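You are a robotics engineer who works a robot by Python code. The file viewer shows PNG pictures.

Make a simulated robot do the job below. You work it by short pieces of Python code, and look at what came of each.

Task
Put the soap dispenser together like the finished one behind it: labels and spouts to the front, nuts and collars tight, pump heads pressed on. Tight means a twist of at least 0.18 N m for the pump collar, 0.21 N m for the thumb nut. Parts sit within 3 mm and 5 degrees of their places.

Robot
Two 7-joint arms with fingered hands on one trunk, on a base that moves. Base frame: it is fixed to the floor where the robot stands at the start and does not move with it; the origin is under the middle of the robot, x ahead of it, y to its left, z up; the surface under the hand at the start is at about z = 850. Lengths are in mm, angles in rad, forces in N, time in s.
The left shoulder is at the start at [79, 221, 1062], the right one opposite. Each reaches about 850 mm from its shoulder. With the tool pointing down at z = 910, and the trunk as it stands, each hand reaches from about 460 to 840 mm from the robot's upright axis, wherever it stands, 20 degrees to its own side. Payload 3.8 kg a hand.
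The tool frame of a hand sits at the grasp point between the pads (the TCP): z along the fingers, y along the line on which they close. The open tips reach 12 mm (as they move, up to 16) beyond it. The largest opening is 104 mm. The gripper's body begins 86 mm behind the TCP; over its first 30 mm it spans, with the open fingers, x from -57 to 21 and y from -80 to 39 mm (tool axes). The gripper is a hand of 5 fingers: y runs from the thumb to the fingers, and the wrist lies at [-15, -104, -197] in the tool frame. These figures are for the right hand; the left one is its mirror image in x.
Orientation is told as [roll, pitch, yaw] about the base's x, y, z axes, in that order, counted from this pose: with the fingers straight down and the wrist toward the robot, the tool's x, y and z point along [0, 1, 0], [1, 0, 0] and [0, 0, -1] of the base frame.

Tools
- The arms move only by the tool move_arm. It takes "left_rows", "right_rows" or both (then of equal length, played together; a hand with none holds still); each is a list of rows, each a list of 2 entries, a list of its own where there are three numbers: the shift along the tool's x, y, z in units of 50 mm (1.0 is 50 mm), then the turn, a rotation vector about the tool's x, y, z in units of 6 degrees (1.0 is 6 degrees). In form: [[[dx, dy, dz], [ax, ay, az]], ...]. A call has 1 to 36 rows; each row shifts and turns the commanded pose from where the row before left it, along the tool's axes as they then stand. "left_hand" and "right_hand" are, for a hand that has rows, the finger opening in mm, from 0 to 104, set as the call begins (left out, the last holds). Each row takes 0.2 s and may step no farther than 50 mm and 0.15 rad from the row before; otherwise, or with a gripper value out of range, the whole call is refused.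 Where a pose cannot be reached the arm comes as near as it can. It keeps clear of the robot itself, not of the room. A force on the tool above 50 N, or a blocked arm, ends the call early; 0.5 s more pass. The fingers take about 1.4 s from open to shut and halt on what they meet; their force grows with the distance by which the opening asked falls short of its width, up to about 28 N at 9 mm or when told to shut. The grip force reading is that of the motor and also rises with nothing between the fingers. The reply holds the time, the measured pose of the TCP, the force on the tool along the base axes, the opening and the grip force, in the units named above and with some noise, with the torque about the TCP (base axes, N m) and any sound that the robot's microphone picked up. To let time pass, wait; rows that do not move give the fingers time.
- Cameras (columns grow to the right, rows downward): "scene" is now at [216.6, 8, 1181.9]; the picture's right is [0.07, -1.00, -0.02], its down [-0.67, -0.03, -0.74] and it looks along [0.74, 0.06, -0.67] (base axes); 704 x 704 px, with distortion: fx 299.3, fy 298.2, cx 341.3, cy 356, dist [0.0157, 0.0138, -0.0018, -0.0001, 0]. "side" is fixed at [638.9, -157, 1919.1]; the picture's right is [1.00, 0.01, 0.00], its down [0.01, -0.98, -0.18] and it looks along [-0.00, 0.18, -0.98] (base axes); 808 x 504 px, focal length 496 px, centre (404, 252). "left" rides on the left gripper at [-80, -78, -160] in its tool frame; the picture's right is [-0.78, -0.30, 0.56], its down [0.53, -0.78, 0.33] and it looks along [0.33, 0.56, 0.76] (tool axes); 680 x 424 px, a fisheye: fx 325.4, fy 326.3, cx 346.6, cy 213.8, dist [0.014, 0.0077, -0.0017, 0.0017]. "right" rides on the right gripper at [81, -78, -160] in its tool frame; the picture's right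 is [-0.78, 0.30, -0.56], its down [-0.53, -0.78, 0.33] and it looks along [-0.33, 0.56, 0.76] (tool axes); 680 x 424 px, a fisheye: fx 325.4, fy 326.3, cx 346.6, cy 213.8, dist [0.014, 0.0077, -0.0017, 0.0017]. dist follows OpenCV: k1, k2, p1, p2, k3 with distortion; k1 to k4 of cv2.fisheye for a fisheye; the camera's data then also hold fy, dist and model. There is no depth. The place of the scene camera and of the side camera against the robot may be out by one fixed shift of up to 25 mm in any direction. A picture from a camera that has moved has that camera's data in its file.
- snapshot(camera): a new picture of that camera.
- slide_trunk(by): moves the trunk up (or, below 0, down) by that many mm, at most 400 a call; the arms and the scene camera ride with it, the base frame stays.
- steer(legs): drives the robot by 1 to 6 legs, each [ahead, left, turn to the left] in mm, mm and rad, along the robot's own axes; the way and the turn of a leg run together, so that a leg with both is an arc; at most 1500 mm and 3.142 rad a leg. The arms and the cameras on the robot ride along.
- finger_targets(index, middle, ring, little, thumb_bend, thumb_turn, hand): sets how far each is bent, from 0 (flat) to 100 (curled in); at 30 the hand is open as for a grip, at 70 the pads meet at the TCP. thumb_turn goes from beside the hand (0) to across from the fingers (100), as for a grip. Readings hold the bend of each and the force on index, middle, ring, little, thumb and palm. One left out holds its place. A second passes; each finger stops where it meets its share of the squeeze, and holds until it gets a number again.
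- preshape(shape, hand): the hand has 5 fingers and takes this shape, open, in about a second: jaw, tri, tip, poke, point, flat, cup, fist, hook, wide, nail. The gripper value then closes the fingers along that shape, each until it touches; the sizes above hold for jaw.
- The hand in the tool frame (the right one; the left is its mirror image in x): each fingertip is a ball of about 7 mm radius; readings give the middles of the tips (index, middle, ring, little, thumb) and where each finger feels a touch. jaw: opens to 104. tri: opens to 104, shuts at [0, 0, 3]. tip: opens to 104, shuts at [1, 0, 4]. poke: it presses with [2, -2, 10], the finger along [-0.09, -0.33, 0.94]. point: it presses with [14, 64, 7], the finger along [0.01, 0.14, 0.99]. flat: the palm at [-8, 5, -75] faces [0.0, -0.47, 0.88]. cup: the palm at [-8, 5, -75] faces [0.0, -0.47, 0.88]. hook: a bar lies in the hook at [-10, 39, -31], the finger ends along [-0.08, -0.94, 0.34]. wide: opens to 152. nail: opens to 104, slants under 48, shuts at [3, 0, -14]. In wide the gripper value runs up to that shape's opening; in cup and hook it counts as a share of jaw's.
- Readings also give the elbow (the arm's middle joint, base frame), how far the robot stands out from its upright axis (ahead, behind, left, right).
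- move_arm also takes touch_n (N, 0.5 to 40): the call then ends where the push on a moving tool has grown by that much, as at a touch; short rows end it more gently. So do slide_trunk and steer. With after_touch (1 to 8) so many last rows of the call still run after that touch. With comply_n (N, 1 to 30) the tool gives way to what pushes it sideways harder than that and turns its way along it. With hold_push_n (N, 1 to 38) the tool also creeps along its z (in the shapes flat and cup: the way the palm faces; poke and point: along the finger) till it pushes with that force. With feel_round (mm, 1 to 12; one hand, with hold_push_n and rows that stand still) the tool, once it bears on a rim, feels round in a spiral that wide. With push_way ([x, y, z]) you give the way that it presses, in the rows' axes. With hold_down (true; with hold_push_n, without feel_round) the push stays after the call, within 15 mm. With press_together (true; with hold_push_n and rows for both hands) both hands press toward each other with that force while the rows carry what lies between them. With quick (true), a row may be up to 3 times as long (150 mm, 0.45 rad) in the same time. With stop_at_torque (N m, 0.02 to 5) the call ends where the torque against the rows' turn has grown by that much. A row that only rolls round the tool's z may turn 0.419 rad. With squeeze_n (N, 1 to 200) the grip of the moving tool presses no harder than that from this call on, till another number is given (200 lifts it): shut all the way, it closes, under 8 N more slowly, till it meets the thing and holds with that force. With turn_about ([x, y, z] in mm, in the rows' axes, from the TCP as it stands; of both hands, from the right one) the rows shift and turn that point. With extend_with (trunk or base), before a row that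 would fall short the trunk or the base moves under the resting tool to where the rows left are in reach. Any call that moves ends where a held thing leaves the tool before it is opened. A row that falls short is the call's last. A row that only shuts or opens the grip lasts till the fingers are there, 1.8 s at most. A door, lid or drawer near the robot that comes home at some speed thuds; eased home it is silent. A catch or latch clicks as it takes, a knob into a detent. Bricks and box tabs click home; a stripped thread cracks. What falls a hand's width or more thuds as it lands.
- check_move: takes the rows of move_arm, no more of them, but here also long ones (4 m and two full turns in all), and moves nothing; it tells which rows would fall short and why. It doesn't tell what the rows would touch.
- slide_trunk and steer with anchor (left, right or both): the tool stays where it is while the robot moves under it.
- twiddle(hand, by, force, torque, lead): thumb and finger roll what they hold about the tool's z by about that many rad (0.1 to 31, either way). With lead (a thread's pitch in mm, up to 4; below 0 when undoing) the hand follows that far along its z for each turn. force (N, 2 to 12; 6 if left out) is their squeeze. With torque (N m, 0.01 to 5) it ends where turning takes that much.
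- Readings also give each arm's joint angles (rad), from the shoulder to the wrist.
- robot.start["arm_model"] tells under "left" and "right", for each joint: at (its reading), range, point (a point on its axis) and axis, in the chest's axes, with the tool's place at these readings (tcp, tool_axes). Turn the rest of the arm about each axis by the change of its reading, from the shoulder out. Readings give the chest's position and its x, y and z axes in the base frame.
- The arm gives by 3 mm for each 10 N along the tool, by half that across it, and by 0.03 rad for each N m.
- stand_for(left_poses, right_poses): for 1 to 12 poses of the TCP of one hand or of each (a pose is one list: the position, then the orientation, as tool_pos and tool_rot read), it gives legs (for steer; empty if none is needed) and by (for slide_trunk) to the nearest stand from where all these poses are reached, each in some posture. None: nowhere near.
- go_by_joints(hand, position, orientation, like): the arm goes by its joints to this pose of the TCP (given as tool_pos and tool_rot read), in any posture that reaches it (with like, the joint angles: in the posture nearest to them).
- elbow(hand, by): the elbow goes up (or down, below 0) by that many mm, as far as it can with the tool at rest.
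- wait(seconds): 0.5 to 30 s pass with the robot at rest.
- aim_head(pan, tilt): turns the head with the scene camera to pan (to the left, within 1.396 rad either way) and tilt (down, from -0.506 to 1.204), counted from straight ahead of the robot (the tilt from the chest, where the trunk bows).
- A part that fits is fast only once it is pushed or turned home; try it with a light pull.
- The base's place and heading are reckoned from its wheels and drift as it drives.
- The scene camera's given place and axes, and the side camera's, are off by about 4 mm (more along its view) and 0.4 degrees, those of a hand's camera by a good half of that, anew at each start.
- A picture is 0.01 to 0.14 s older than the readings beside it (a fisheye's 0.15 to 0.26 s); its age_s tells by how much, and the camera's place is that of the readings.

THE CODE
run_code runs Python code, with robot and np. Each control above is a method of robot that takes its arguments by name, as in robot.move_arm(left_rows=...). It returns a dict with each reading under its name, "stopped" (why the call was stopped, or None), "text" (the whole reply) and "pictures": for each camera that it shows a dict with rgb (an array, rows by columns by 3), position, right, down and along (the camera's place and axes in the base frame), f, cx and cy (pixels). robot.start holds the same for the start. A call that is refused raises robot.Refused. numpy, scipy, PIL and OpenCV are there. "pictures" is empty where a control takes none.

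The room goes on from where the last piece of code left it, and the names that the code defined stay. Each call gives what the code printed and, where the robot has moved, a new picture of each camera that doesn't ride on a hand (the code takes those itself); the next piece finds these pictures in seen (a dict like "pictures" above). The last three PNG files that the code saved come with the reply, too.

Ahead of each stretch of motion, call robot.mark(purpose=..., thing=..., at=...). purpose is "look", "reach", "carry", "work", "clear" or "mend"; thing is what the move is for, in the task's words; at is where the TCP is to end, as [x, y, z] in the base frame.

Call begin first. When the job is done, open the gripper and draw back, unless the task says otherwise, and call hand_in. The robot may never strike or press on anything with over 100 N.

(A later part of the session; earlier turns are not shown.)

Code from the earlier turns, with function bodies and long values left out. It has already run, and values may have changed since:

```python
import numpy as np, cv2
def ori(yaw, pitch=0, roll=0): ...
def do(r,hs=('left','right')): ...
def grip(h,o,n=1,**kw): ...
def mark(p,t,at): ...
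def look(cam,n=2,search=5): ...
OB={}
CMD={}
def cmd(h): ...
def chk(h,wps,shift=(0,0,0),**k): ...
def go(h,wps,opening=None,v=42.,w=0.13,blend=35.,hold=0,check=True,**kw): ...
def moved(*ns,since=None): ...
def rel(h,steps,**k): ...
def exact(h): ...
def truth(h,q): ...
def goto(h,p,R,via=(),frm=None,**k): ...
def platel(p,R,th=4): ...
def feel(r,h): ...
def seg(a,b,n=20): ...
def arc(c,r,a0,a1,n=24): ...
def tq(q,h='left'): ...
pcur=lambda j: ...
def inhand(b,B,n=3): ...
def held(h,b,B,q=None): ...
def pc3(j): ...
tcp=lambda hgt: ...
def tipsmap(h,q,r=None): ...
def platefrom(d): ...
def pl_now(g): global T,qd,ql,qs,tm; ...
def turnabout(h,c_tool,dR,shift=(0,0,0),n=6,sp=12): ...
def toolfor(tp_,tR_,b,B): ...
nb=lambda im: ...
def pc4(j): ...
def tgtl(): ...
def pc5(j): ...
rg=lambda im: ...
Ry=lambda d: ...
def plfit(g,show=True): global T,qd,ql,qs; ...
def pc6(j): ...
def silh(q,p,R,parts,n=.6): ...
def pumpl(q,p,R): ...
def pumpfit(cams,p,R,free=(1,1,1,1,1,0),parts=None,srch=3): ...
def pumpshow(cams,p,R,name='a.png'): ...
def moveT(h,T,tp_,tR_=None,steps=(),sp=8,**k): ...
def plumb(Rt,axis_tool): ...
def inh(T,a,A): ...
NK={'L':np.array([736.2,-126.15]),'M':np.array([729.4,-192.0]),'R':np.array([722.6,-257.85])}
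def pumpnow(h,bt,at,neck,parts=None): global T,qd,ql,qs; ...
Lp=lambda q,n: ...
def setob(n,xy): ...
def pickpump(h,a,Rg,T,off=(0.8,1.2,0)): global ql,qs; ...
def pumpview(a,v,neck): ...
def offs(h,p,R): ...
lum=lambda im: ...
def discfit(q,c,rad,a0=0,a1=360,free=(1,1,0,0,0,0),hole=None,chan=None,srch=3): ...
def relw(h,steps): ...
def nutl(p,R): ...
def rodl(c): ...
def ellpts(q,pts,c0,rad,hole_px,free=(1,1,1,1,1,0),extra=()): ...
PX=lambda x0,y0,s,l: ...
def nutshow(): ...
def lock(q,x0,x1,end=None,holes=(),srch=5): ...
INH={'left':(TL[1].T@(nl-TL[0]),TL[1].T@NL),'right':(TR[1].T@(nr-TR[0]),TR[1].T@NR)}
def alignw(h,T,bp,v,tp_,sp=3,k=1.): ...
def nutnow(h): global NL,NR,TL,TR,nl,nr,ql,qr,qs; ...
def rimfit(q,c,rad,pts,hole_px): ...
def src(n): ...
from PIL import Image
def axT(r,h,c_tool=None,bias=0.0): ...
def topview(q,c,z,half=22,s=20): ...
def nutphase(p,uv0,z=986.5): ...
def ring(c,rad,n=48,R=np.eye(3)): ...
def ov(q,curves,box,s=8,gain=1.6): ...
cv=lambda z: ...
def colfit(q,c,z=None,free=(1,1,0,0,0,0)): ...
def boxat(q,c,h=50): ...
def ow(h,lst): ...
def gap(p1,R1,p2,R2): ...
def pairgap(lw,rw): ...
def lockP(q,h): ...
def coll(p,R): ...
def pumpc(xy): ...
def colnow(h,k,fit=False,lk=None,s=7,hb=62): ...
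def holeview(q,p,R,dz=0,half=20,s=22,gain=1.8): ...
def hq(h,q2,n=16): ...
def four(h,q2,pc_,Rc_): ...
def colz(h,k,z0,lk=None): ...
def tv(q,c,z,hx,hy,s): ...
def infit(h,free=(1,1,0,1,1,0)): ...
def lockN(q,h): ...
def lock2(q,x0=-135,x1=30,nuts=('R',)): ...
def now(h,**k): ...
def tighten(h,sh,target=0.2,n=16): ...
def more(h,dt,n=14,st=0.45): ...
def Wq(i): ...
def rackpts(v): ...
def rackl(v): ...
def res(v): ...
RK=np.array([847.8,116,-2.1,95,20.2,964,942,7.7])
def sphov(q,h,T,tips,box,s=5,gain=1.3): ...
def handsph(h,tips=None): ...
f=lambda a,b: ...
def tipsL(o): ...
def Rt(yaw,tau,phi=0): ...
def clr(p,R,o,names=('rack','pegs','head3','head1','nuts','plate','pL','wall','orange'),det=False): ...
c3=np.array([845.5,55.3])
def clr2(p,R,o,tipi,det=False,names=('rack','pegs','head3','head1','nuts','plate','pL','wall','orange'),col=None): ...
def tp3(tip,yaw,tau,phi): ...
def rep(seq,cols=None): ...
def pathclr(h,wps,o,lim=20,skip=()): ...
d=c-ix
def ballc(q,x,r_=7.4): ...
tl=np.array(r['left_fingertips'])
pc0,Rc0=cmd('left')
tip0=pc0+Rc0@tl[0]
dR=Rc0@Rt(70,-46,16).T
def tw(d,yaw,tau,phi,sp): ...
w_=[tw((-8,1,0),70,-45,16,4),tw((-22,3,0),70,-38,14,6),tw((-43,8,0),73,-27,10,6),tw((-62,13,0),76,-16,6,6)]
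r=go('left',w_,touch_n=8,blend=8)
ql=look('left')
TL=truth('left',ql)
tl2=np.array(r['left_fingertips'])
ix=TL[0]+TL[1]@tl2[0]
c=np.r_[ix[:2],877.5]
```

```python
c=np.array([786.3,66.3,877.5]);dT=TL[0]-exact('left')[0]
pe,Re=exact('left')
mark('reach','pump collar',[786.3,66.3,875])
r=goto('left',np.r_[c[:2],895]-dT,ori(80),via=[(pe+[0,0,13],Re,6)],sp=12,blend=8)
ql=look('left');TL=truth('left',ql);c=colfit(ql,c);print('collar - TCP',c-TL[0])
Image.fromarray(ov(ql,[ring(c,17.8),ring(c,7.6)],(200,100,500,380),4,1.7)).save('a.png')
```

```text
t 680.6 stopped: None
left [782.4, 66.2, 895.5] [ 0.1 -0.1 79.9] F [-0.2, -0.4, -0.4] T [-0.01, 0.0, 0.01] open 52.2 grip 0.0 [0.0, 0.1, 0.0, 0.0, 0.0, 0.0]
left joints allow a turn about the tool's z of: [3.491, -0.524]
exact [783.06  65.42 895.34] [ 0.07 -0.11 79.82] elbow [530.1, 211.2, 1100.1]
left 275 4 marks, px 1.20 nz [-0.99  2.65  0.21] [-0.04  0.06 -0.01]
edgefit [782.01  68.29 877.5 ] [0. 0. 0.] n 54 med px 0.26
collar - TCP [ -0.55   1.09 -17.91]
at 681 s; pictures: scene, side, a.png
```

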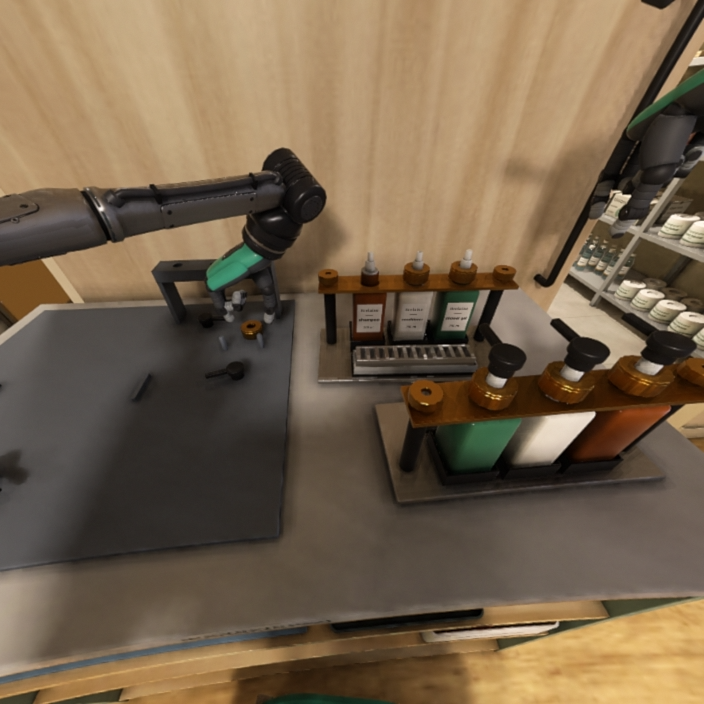

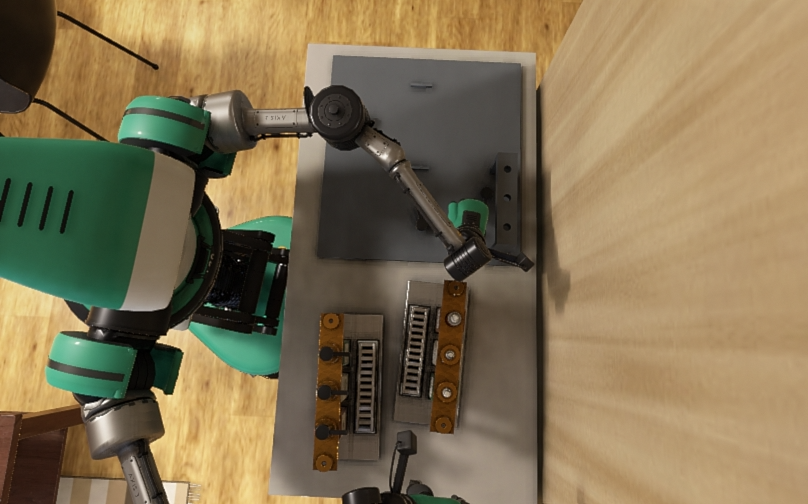

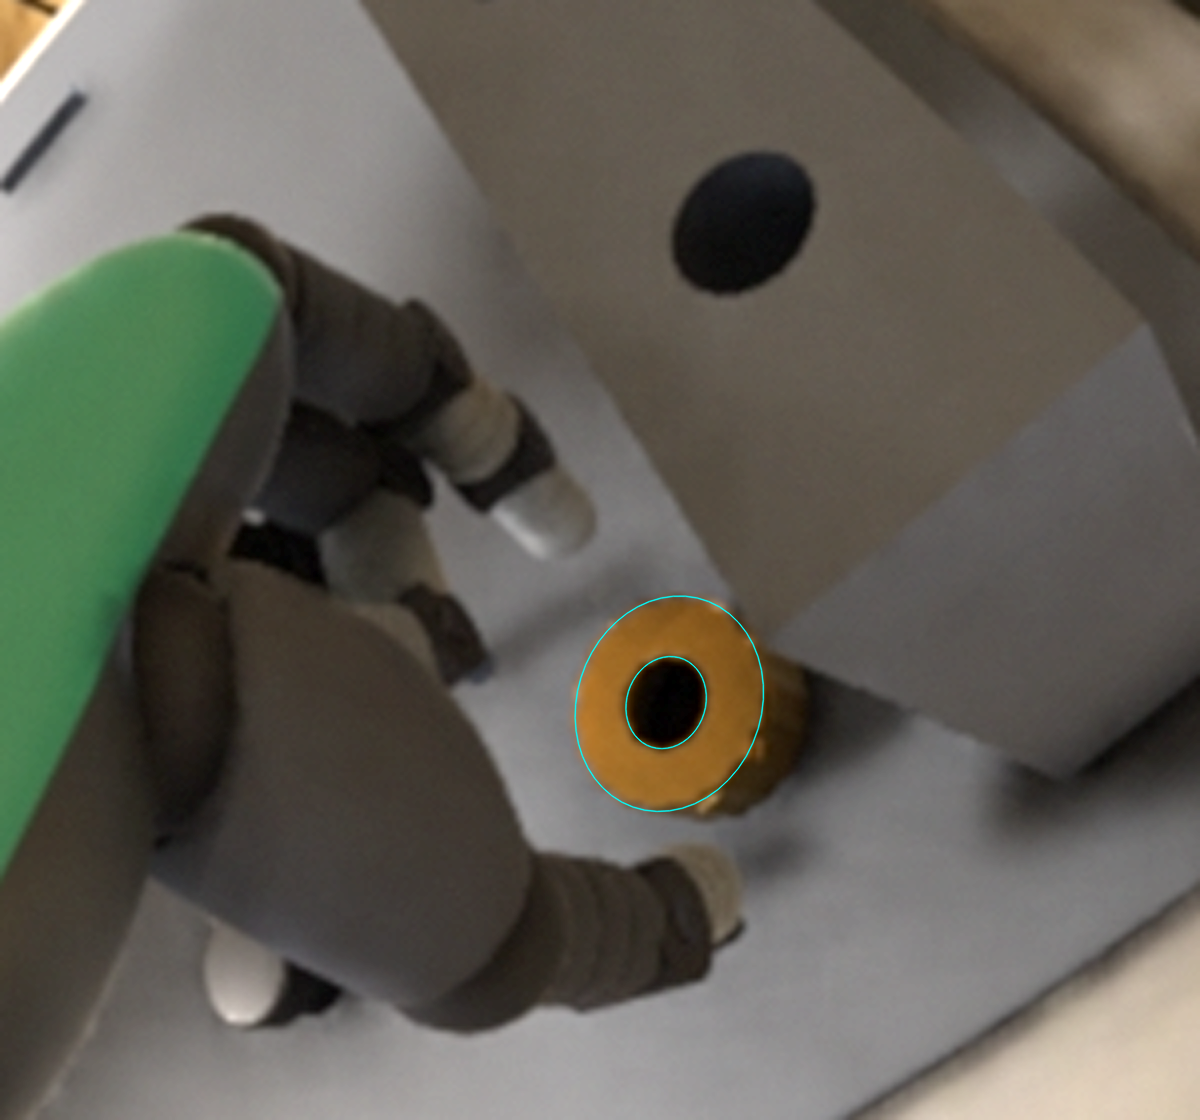

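```python
r=rel('left',[((-0.6,0.9,-19.6),0,8)],opening=46,touch_n=5)
r=grip('left',0,n=2,squeeze_n=7);feel(r,'left')
q=look('left');T=truth('left',q);print(T[0],exact('left')[0])
cc=colfit(q,np.r_[T[0][:2],877.5]);INH['left']=(T[1].T@(cc-T[0]),T[1].T.copy());print(INH['left'][0])
Image.fromarray(ov(q,[ring(cc,17.8),ring(cc,7.6)],(280,200,420,340),7,1.7)).save('a.png')
```

```text
t 682.1 stopped: None
left [780.3, 68.3, 874.2] [ 0.1 -0.2 79.9] F [0.1, -0.4, 0.6] T [-0.02, 0.0, 0.0] open 43.6 grip 0.1 [0.0, 0.0, 0.0, 0.0, 0.1, 0.0]
left joints allow a turn about the tool's z of: [3.491, -0.524]
exact [781.65  67.21 874.17] [ 0.05 -0.21 79.83] elbow [526.6, 213.1, 1100.8]
t 683.6 stopped: None
left [780.3, 68.1, 873.9] [ 0.1 -0.2 79.8] F [0.1, -0.8, 0.9] T [0.01, -0.01, -0.02] open 28.6 grip 7.2 [6.4, 0.0, 0.0, 0.1, 6.5, 0.0]
left joints allow a turn about the tool's z of: [3.491, -0.524]
[-0.2, 22.2, 4.2] [8.3, -3.2, -53.0] [-0.4, -22.9, 3.0] ['left_touch: [[1.3, 17.9, 3.9], -, -, -, [-0.7, -16.0, 3.3]]']
left 276 4 marks, px 3.41 nz [-0.75  0.17  1.58] [-0.01  0.08 -0.02]
[782.06  66.04 875.52] [781.64  67.   873.89]
edgefit [783.18  66.07 877.5 ] [0. 0. 0.] n 54 med px 0.31
[-1.1   0.24 -1.98]
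at 684 s; pictures: scene, side, a.png
```

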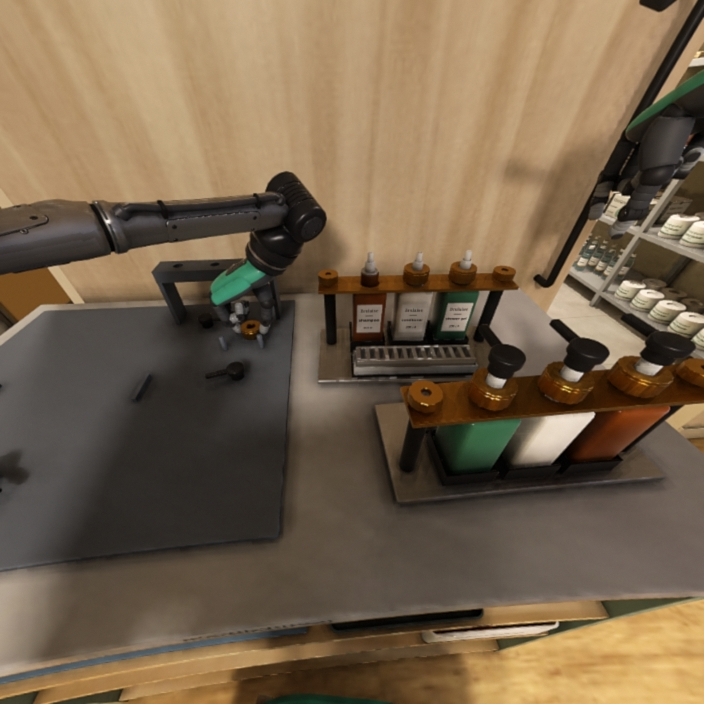

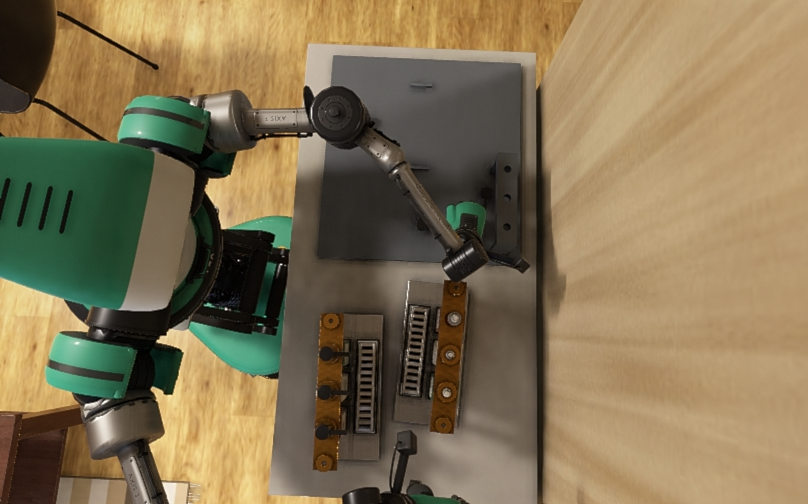

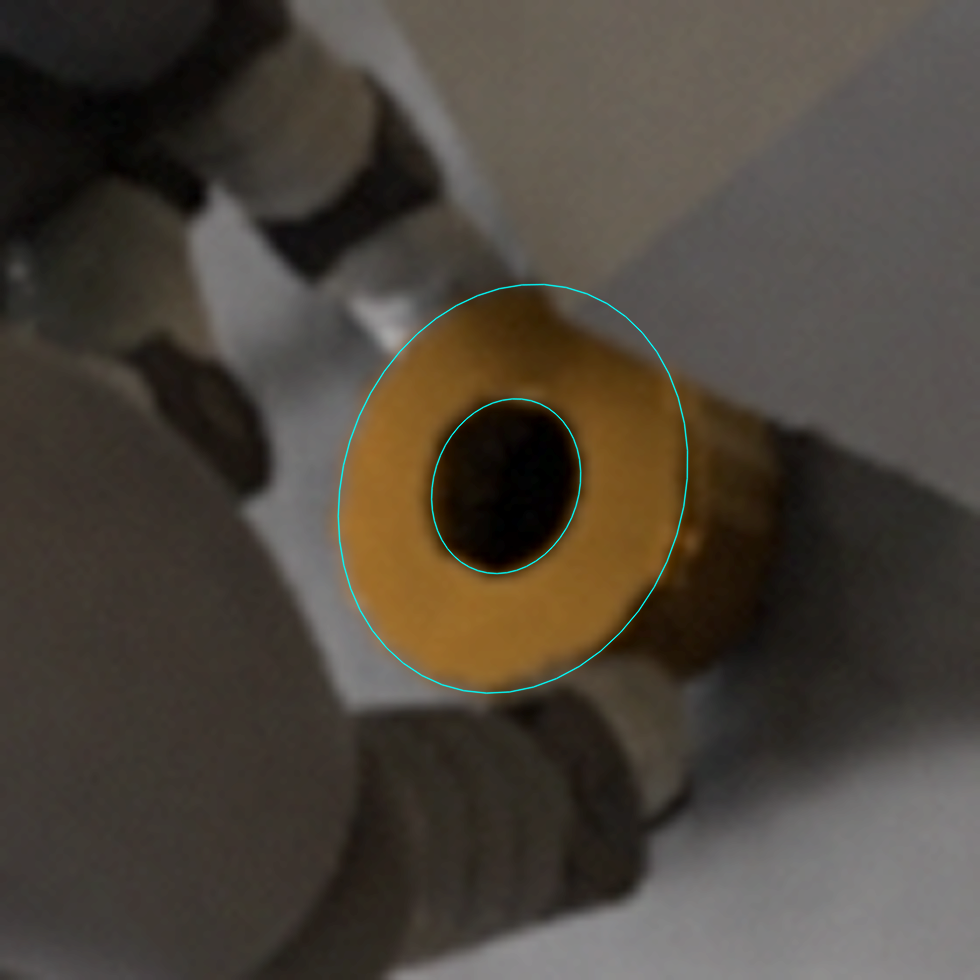

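```python
INH['left']=(np.array([-1.6,-0.3,-3.0]),INH['left'][1]);OB.pop('col3',None)
pe,Re=exact('left');RL_=ori(-10);tL=np.r_[NK['L'],1046]-RL_@INH['left'][0]+[1.5,0.8,0]
via=[(pe+[-1,0,15],Re,10),(np.array([772,62,975.]),ori(75)),(np.array([748,-10,1058.]),ori(35)),(np.array([738,-105,1055.]),ori(-5))]
pathclr('left',via+[(tL,RL_,20)],30,lim=15)
mark('carry','pump collar',[*NK['L'],998])
r=goto('left',tL,RL_,via=via,sp=20)
q2,T=now('left',x0=-135,x1=75,nuts=('R',));pc_,Rc_=T[0]+T[1]@INH['left'][0],T[1]@INH['left'][1];print(T[0],'collar-neck',pc_-np.r_[NK['L'],0],np.degrees(Rc_[:2,2]))
im=ov(q2,coll(pc_,Rc_)+pumpc(NK['L'])+pumpc(NK['M']),boxat(q2,pc_-[0,0,20],62),7)
qs=look('scene');im2=ov(qs,coll(pc_,Rc_)+pumpc(NK['L']),(310,190,434,314),7,1.2)
Image.fromarray(np.hstack([im,im2])).save('a.png')
```

```text
t 687.6 stopped: None
left [739.0, -122.8, 1044.5] [-0.1  0.2 -9.7] F [-0.2, -0.1, -0.5] T [0.02, -0.02, 0.0] open 29.7 grip 6.9 [6.9, 0.0, 0.1, 0.0, 6.9, 0.0]
left joints allow a turn about the tool's z of: [1.745, -1.222]
exact [ 739.26 -123.01 1044.49] [-0.13  0.15 -9.73] elbow [500.4, 207.5, 1200.4]
left 277 5 marks, px 0.29 nz [-0.53  0.7  -0.21] [ 0.06 -0.02 -0.08]
edgefit [ 729.25 -191.66  972.  ] [ 0.    0.   84.15] n 89 med px 0.23
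[ 739.18 -123.1  1044.38] collar-neck [   2.42    1.53 1047.38] [0.38 0.15]
scene 278 11 marks, px 0.61 nz [-0.36  0.21  0.54] [ 0.02  0.05 -0.08]
at 688 s; pictures: scene, side, a.png
```

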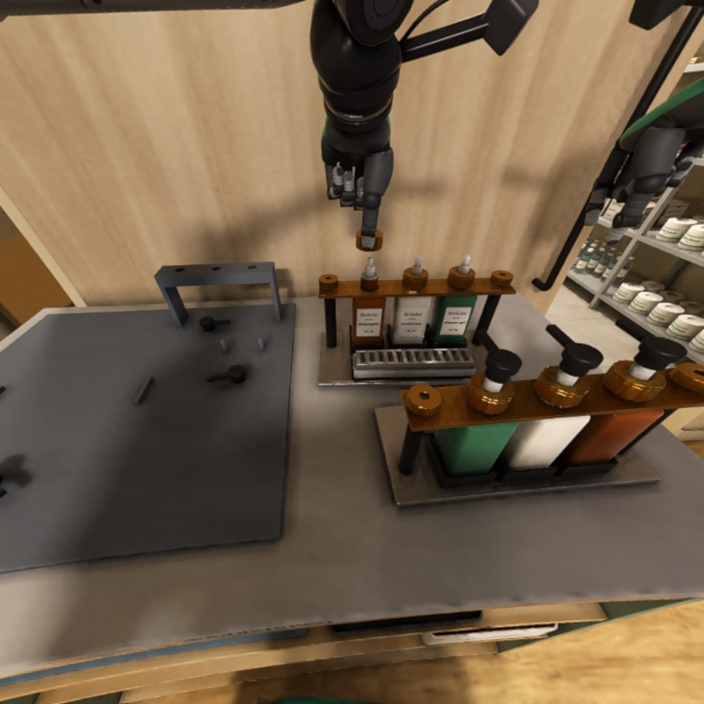

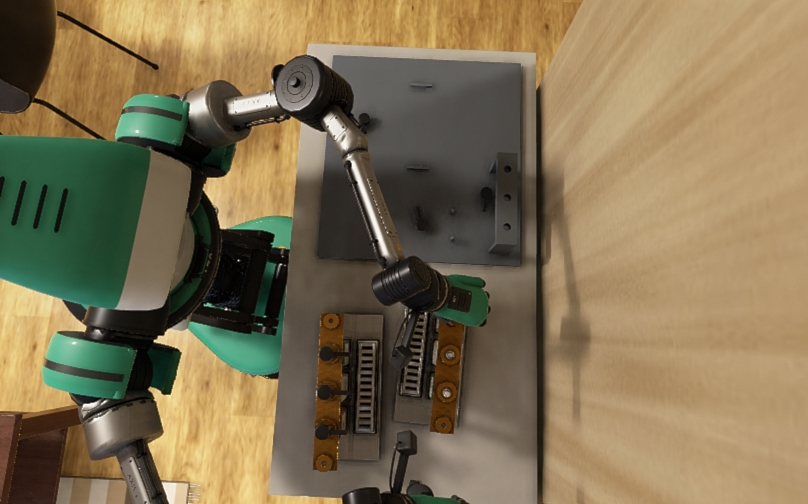

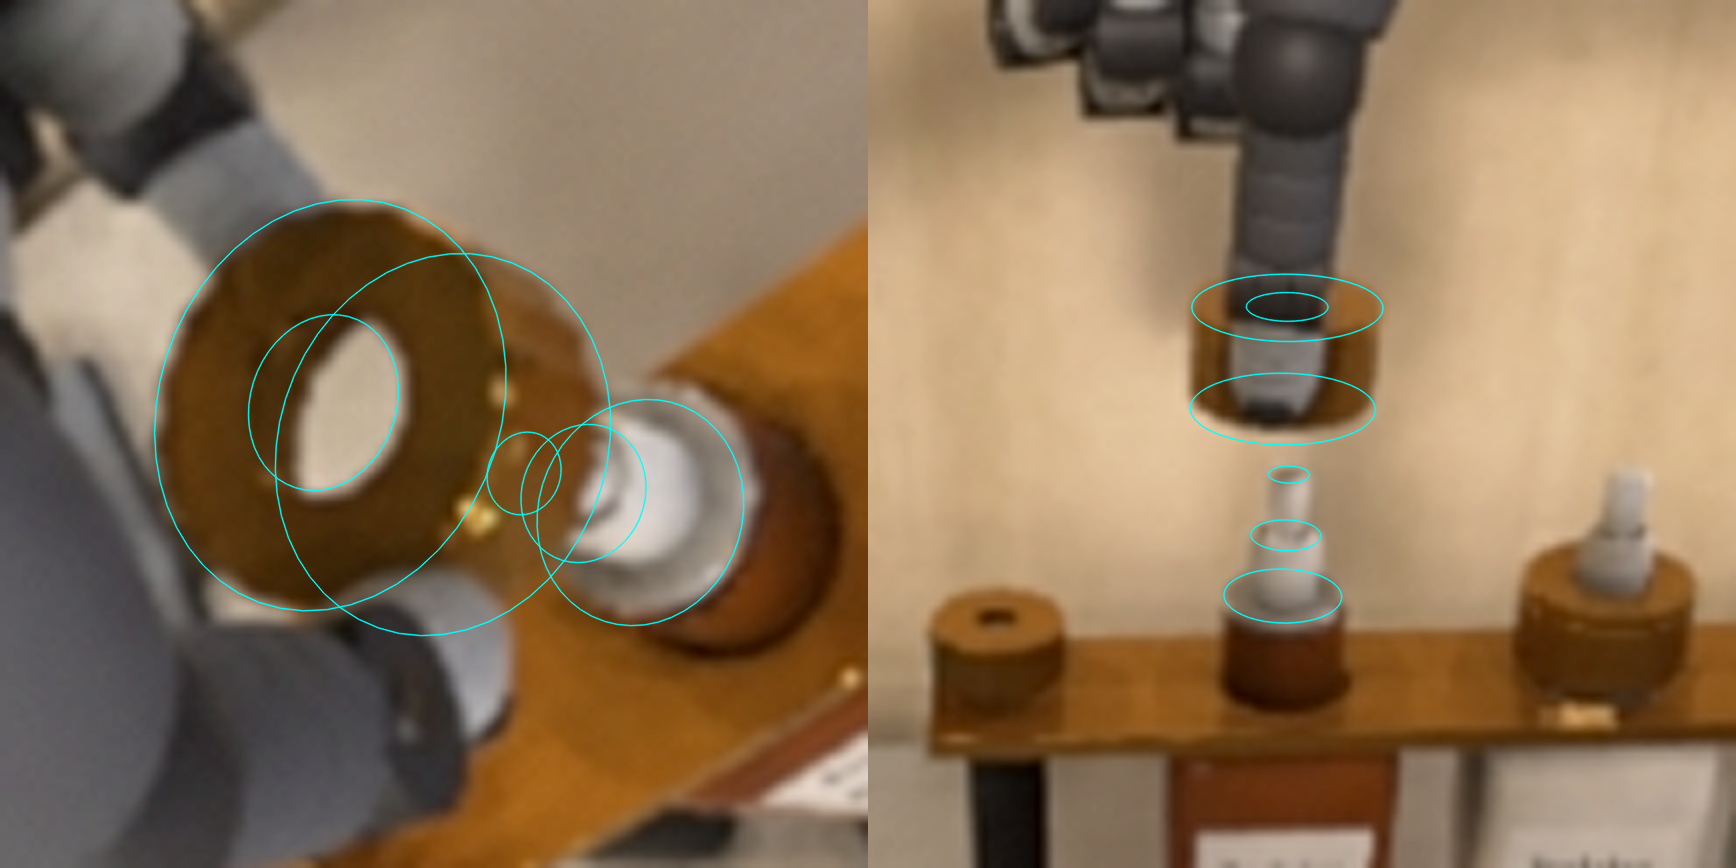

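```python
r=rel('left',[((-0.9,-1.8,-7),0,7),((-0.9,-1.8,-33),0,8)],touch_n=3)
q2,T=now('left',x0=-135,x1=45,nuts=('R',));pc_,Rc_=T[0]+T[1]@INH['left'][0],T[1]@INH['left'][1];print(T[0],'collar-neck',pc_-np.r_[NK['L'],0])
im=ov(q2,coll(pc_,Rc_)+pumpc(NK['L']),boxat(q2,pc_-[0,0,10],62),7)
four('left',q2,pc_,Rc_)
```

```text
t 689.5 stopped: None
left [738.9, -124.7, 1009.8] [ -0.2   0.1 -10. ] F [0.0, -0.4, 0.4] T [-0.01, 0.01, 0.01] open 29.2 grip 6.8 [6.7, 0.0, 0.1, 0.0, 6.7, 0.1]
left joints allow a turn about the tool's z of: [1.745, -1.222]
exact [ 738.31 -124.67 1009.96] [ -0.13   0.07 -10.11] elbow [507.2, 208.8, 1184.5]
left 279 1 marks, px -1.00 nz [0. 0. 0.] [0. 0. 0.]
edgefit [ 728.88 -190.79  972.  ] [ 0.    0.   84.15] n 81 med px 0.16
[ 738.13 -126.15 1010.11] collar-neck [   1.36   -1.52 1013.12]
at 690 s; pictures: scene, side, a.png
```

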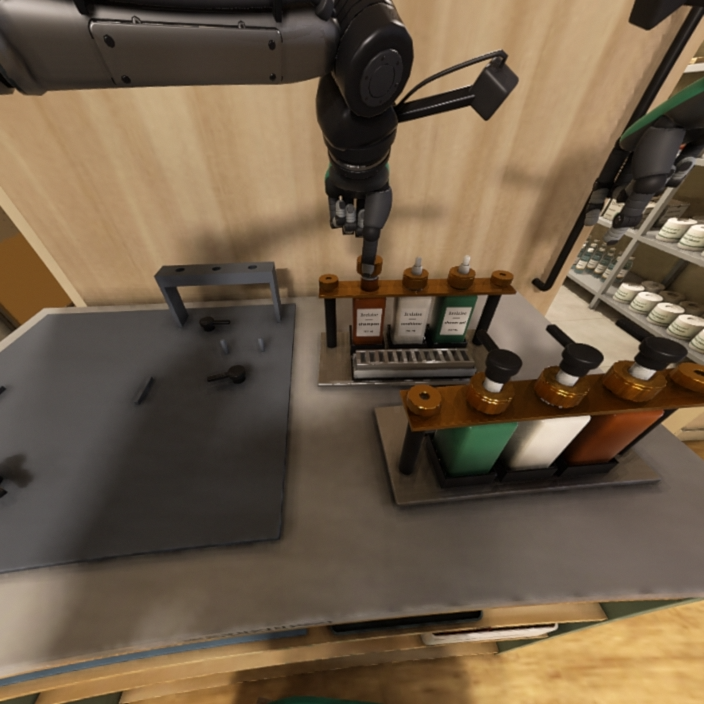

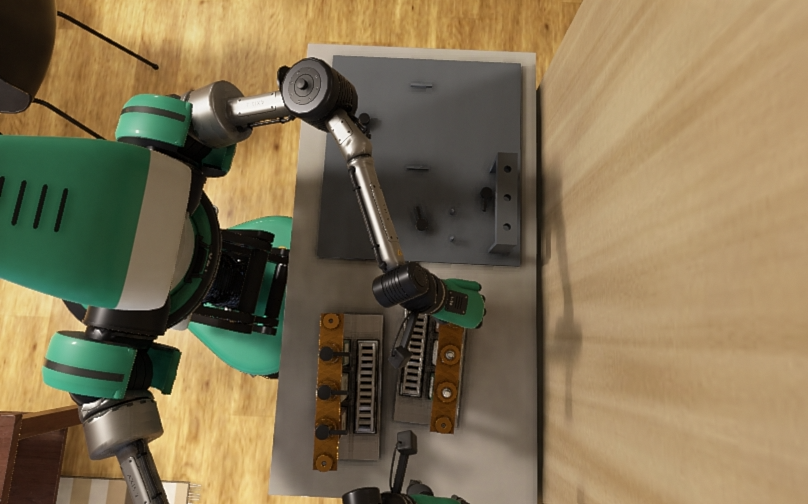

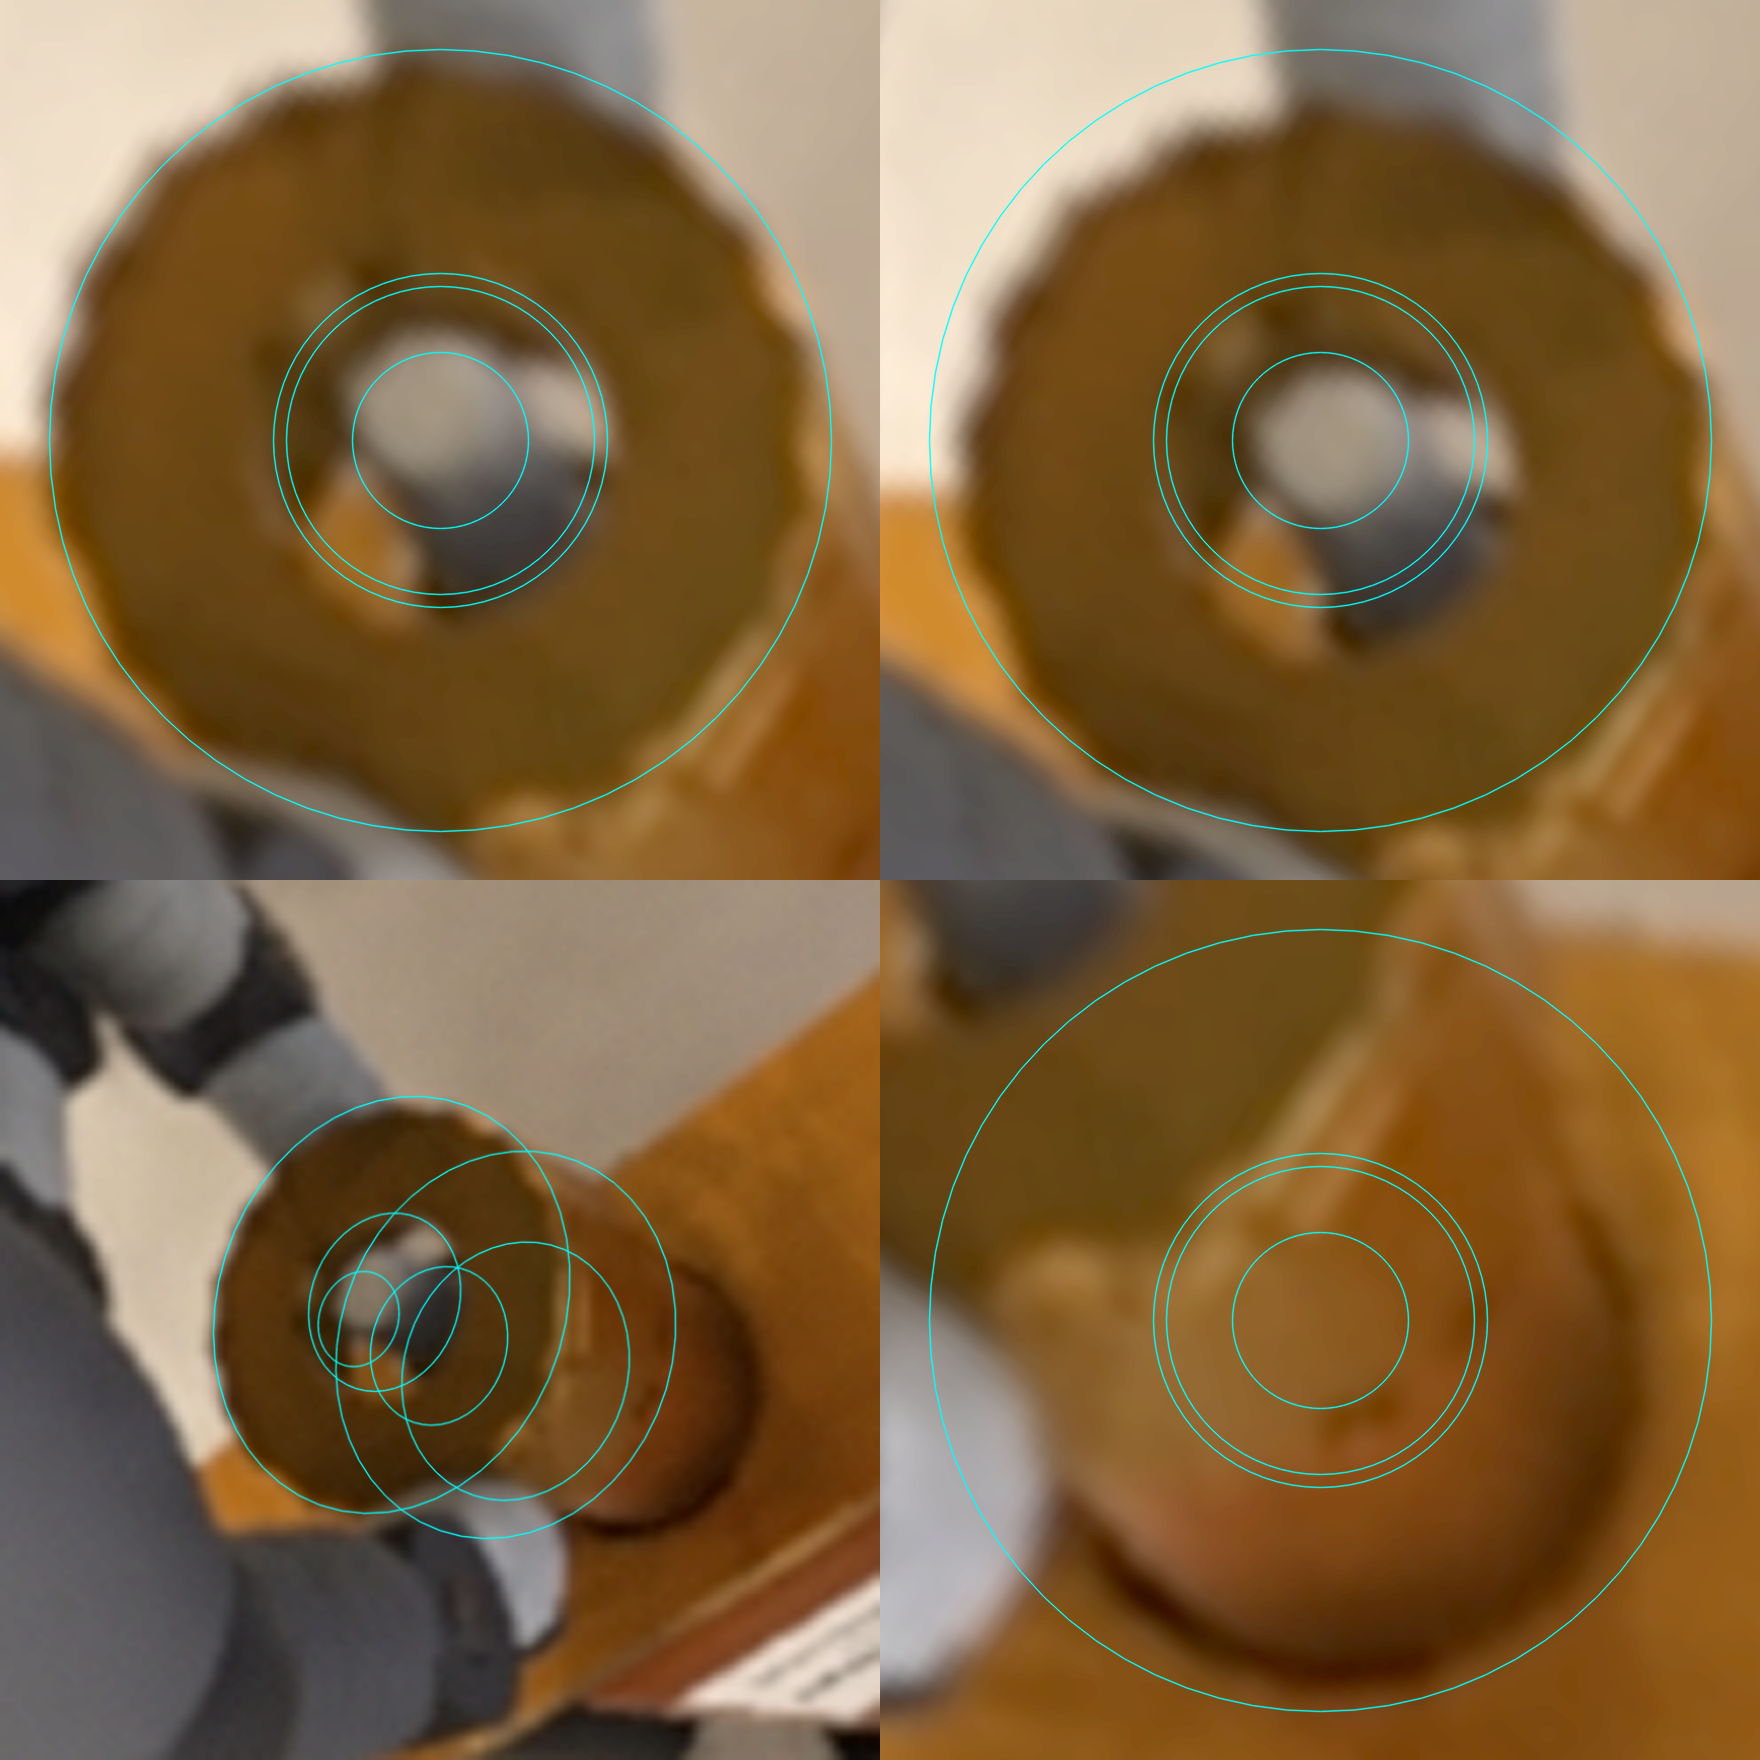

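```python
r=rel('left',[((0,-0.8,-2),0,1.5),((0,-0.8,-15),0,1.8)],touch_n=4)
z=exact('left')[0][2];print('z',z)
if z>1000.5:
    r=robot.move_arm(left_rows=[[[0,0,0],[0,0,0]]]*3,left_hand=0,squeeze_n=12,hold_push_n=4,feel_round=2.5);do(r,('left',));CMD['left']=None
q2,T=now('left',x0=-135,x1=45,nuts=('R',));pc_,Rc_=T[0]+T[1]@INH['left'][0],T[1]@INH['left'][1];print(T[0],'collar-neck',pc_-np.r_[NK['L'],0]);feel(r,'left')
im=ov(q2,coll(pc_,Rc_)+pumpc(NK['L']),boxat(q2,pc_-[0,0,10],62),7)
qs=look('scene');im2=ov(qs,[],(310,205,434,329),7,1.2)
Image.fromarray(np.hstack([im,ov(q2,[],boxat(q2,pc_-[0,0,10],62),7),im2])).save('a.png')
```

```text
t 692.0 stopped: None
left [737.1, -126.1, 998.1] [ -0.2  -0.2 -10.2] F [-0.7, 0.8, 3.5] T [0.03, 0.0, -0.03] open 31.1 grip 6.6 [7.1, 0.1, 0.0, 0.0, 7.7, 0.0]
left joints allow a turn about the tool's z of: [1.745, -1.222]
exact [ 737.41 -126.06  998.11] [ -0.24  -0.12 -10.21] elbow [510.2, 211.8, 1179.4]
z 998.106875321185
left 280 1 marks, px -1.00 nz [0. 0. 0.] [0. 0. 0.]
edgefit [ 730.02 -193.22  972.  ] [ 0.    0.   84.15] n 93 med px 0.33
[ 737.   -125.11  998.11] collar-neck [   0.23   -0.47 1001.12]
[-0.2, 20.6, 3.1] [7.8, -3.7, -59.4] [0.3, -22.7, 3.7] ['left_touch: [[0.8, 16.8, 3.9], -, -, -, [-0.5, -17.3, 2.5]]']
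scene 281 11 marks, px 0.41 nz [-0.4   0.01  0.24] [ 0.01  0.03 -0.02]
at 692 s; pictures: scene, side
```

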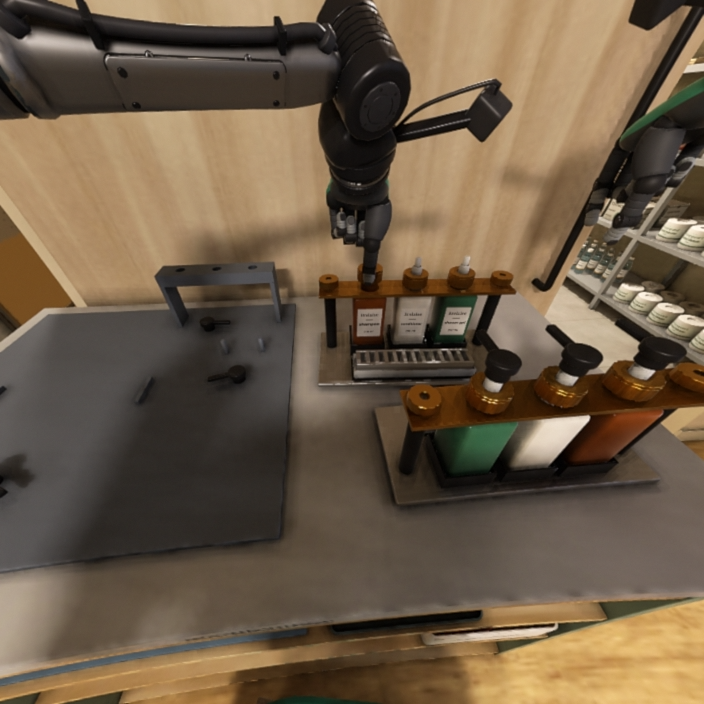

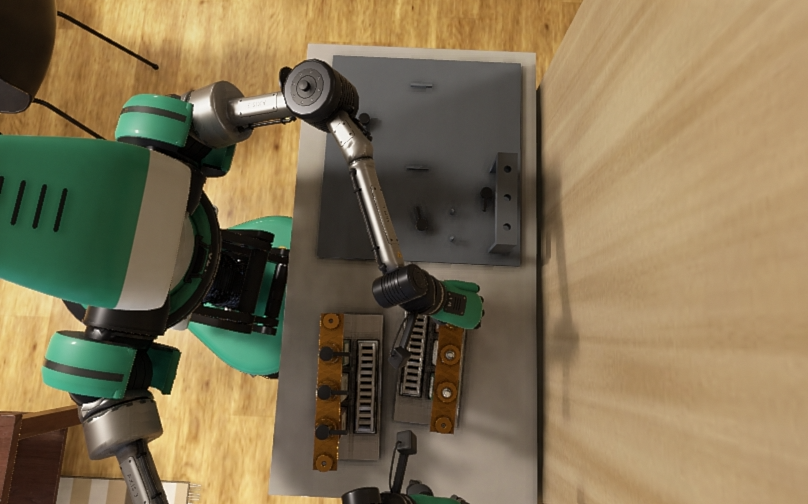

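```python
Image.fromarray(np.hstack([ov(q2,[],boxat(q2,pc_-[0,0,10],62),7),im2])).save('a.png')
```

```text
at 692 s; pictures: a.png
```

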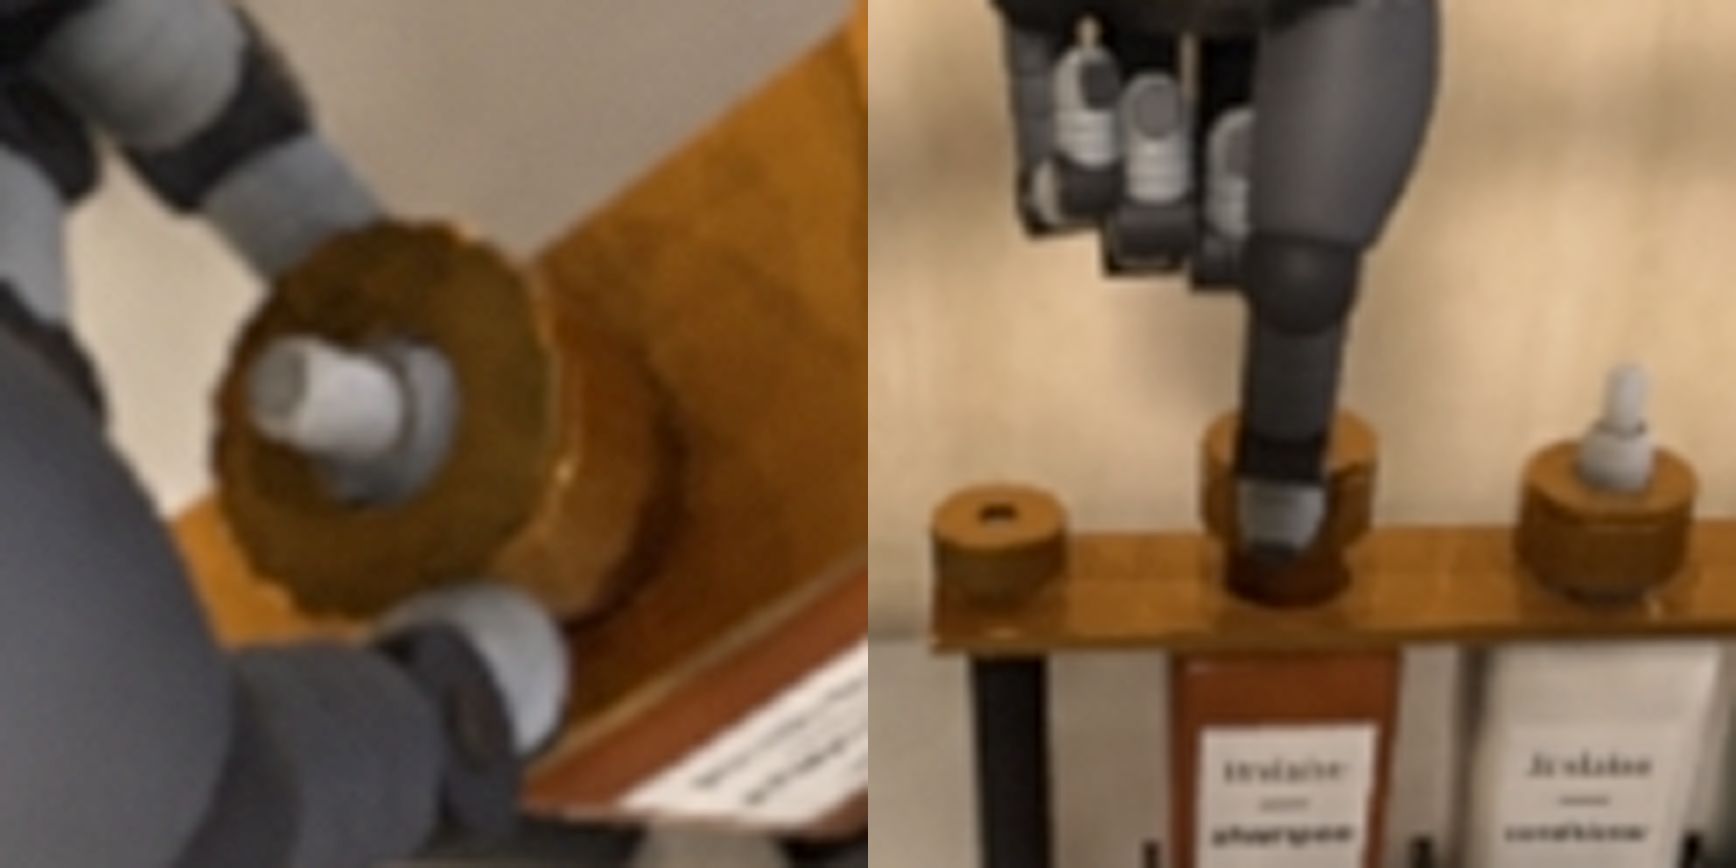

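```python
mark('work','pump collar',[*NK['L'],991])
r=robot.twiddle(hand='left',by=15,force=8,torque=0.09,lead=2.8);do(r,('left',));CMD['left']=None
print(r['text'][-120:])
q2,T=now('left',x0=-135,x1=45);p=discfit(q2,(*NK['L'],993.7),17.7,20,160,srch=4);print('TCP',T[0],'collar in tool',T[1].T@(p-T[0]),p-T[0]);feel(r,'left')
qs=look('scene')
im=ov(q2,coll(p,np.eye(3))+pumpc(NK['L']),boxat(q2,p-[0,0,10],62),7)
im2=ov(qs,[],(320,225,444,349),7,1.2)
Image.fromarray(np.hstack([im,im2])).save('a.png')
```

```text
t 735.7 stopped: the twist at the wrist rose to the torque asked for
left [737.1, -125.5, 990.6] [ -0.2   0.2 -10.1] F [0.2, -0.5, 0.5] T [0.0, -0.01, 0.01] open 32.4 grip 0.1 [0.0, 0.0, 0.0, 0.1, 0.0, 0.0]
fingers rolled: 14.451 | strokes: 22 | stopped: the twist at the wrist rose to the torque asked for
pan, tilt: [0.07, 0.496]
fingers rolled: 14.451
strokes: 22
stopped: the twist at the wrist rose to the torque asked for
left 282 1 marks, px -1.00 nz [0. 0. 0.] [0. 0. 0.]
edgefit [ 729.56 -194.48  972.  ] [ 0.    0.   84.15] n 84 med px 0.2
edgefit [ 734.52 -127.74  993.7 ] [0. 0. 0.] n 29 med px 0.19
TCP [ 737.19 -125.55  989.21] collar in tool [-2.65 -2.24 -4.48] [-2.67 -2.19  4.49]
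[-10.2, 24.0, 3.7] [8.6, -3.1, -51.3] [11.4, -24.4, 4.1] []
scene 283 11 marks, px 0.34 nz [-0.58 -0.09  0.3 ] [ 0.02  0.03 -0.04]
at 736 s; pictures: scene, side, a.png
```

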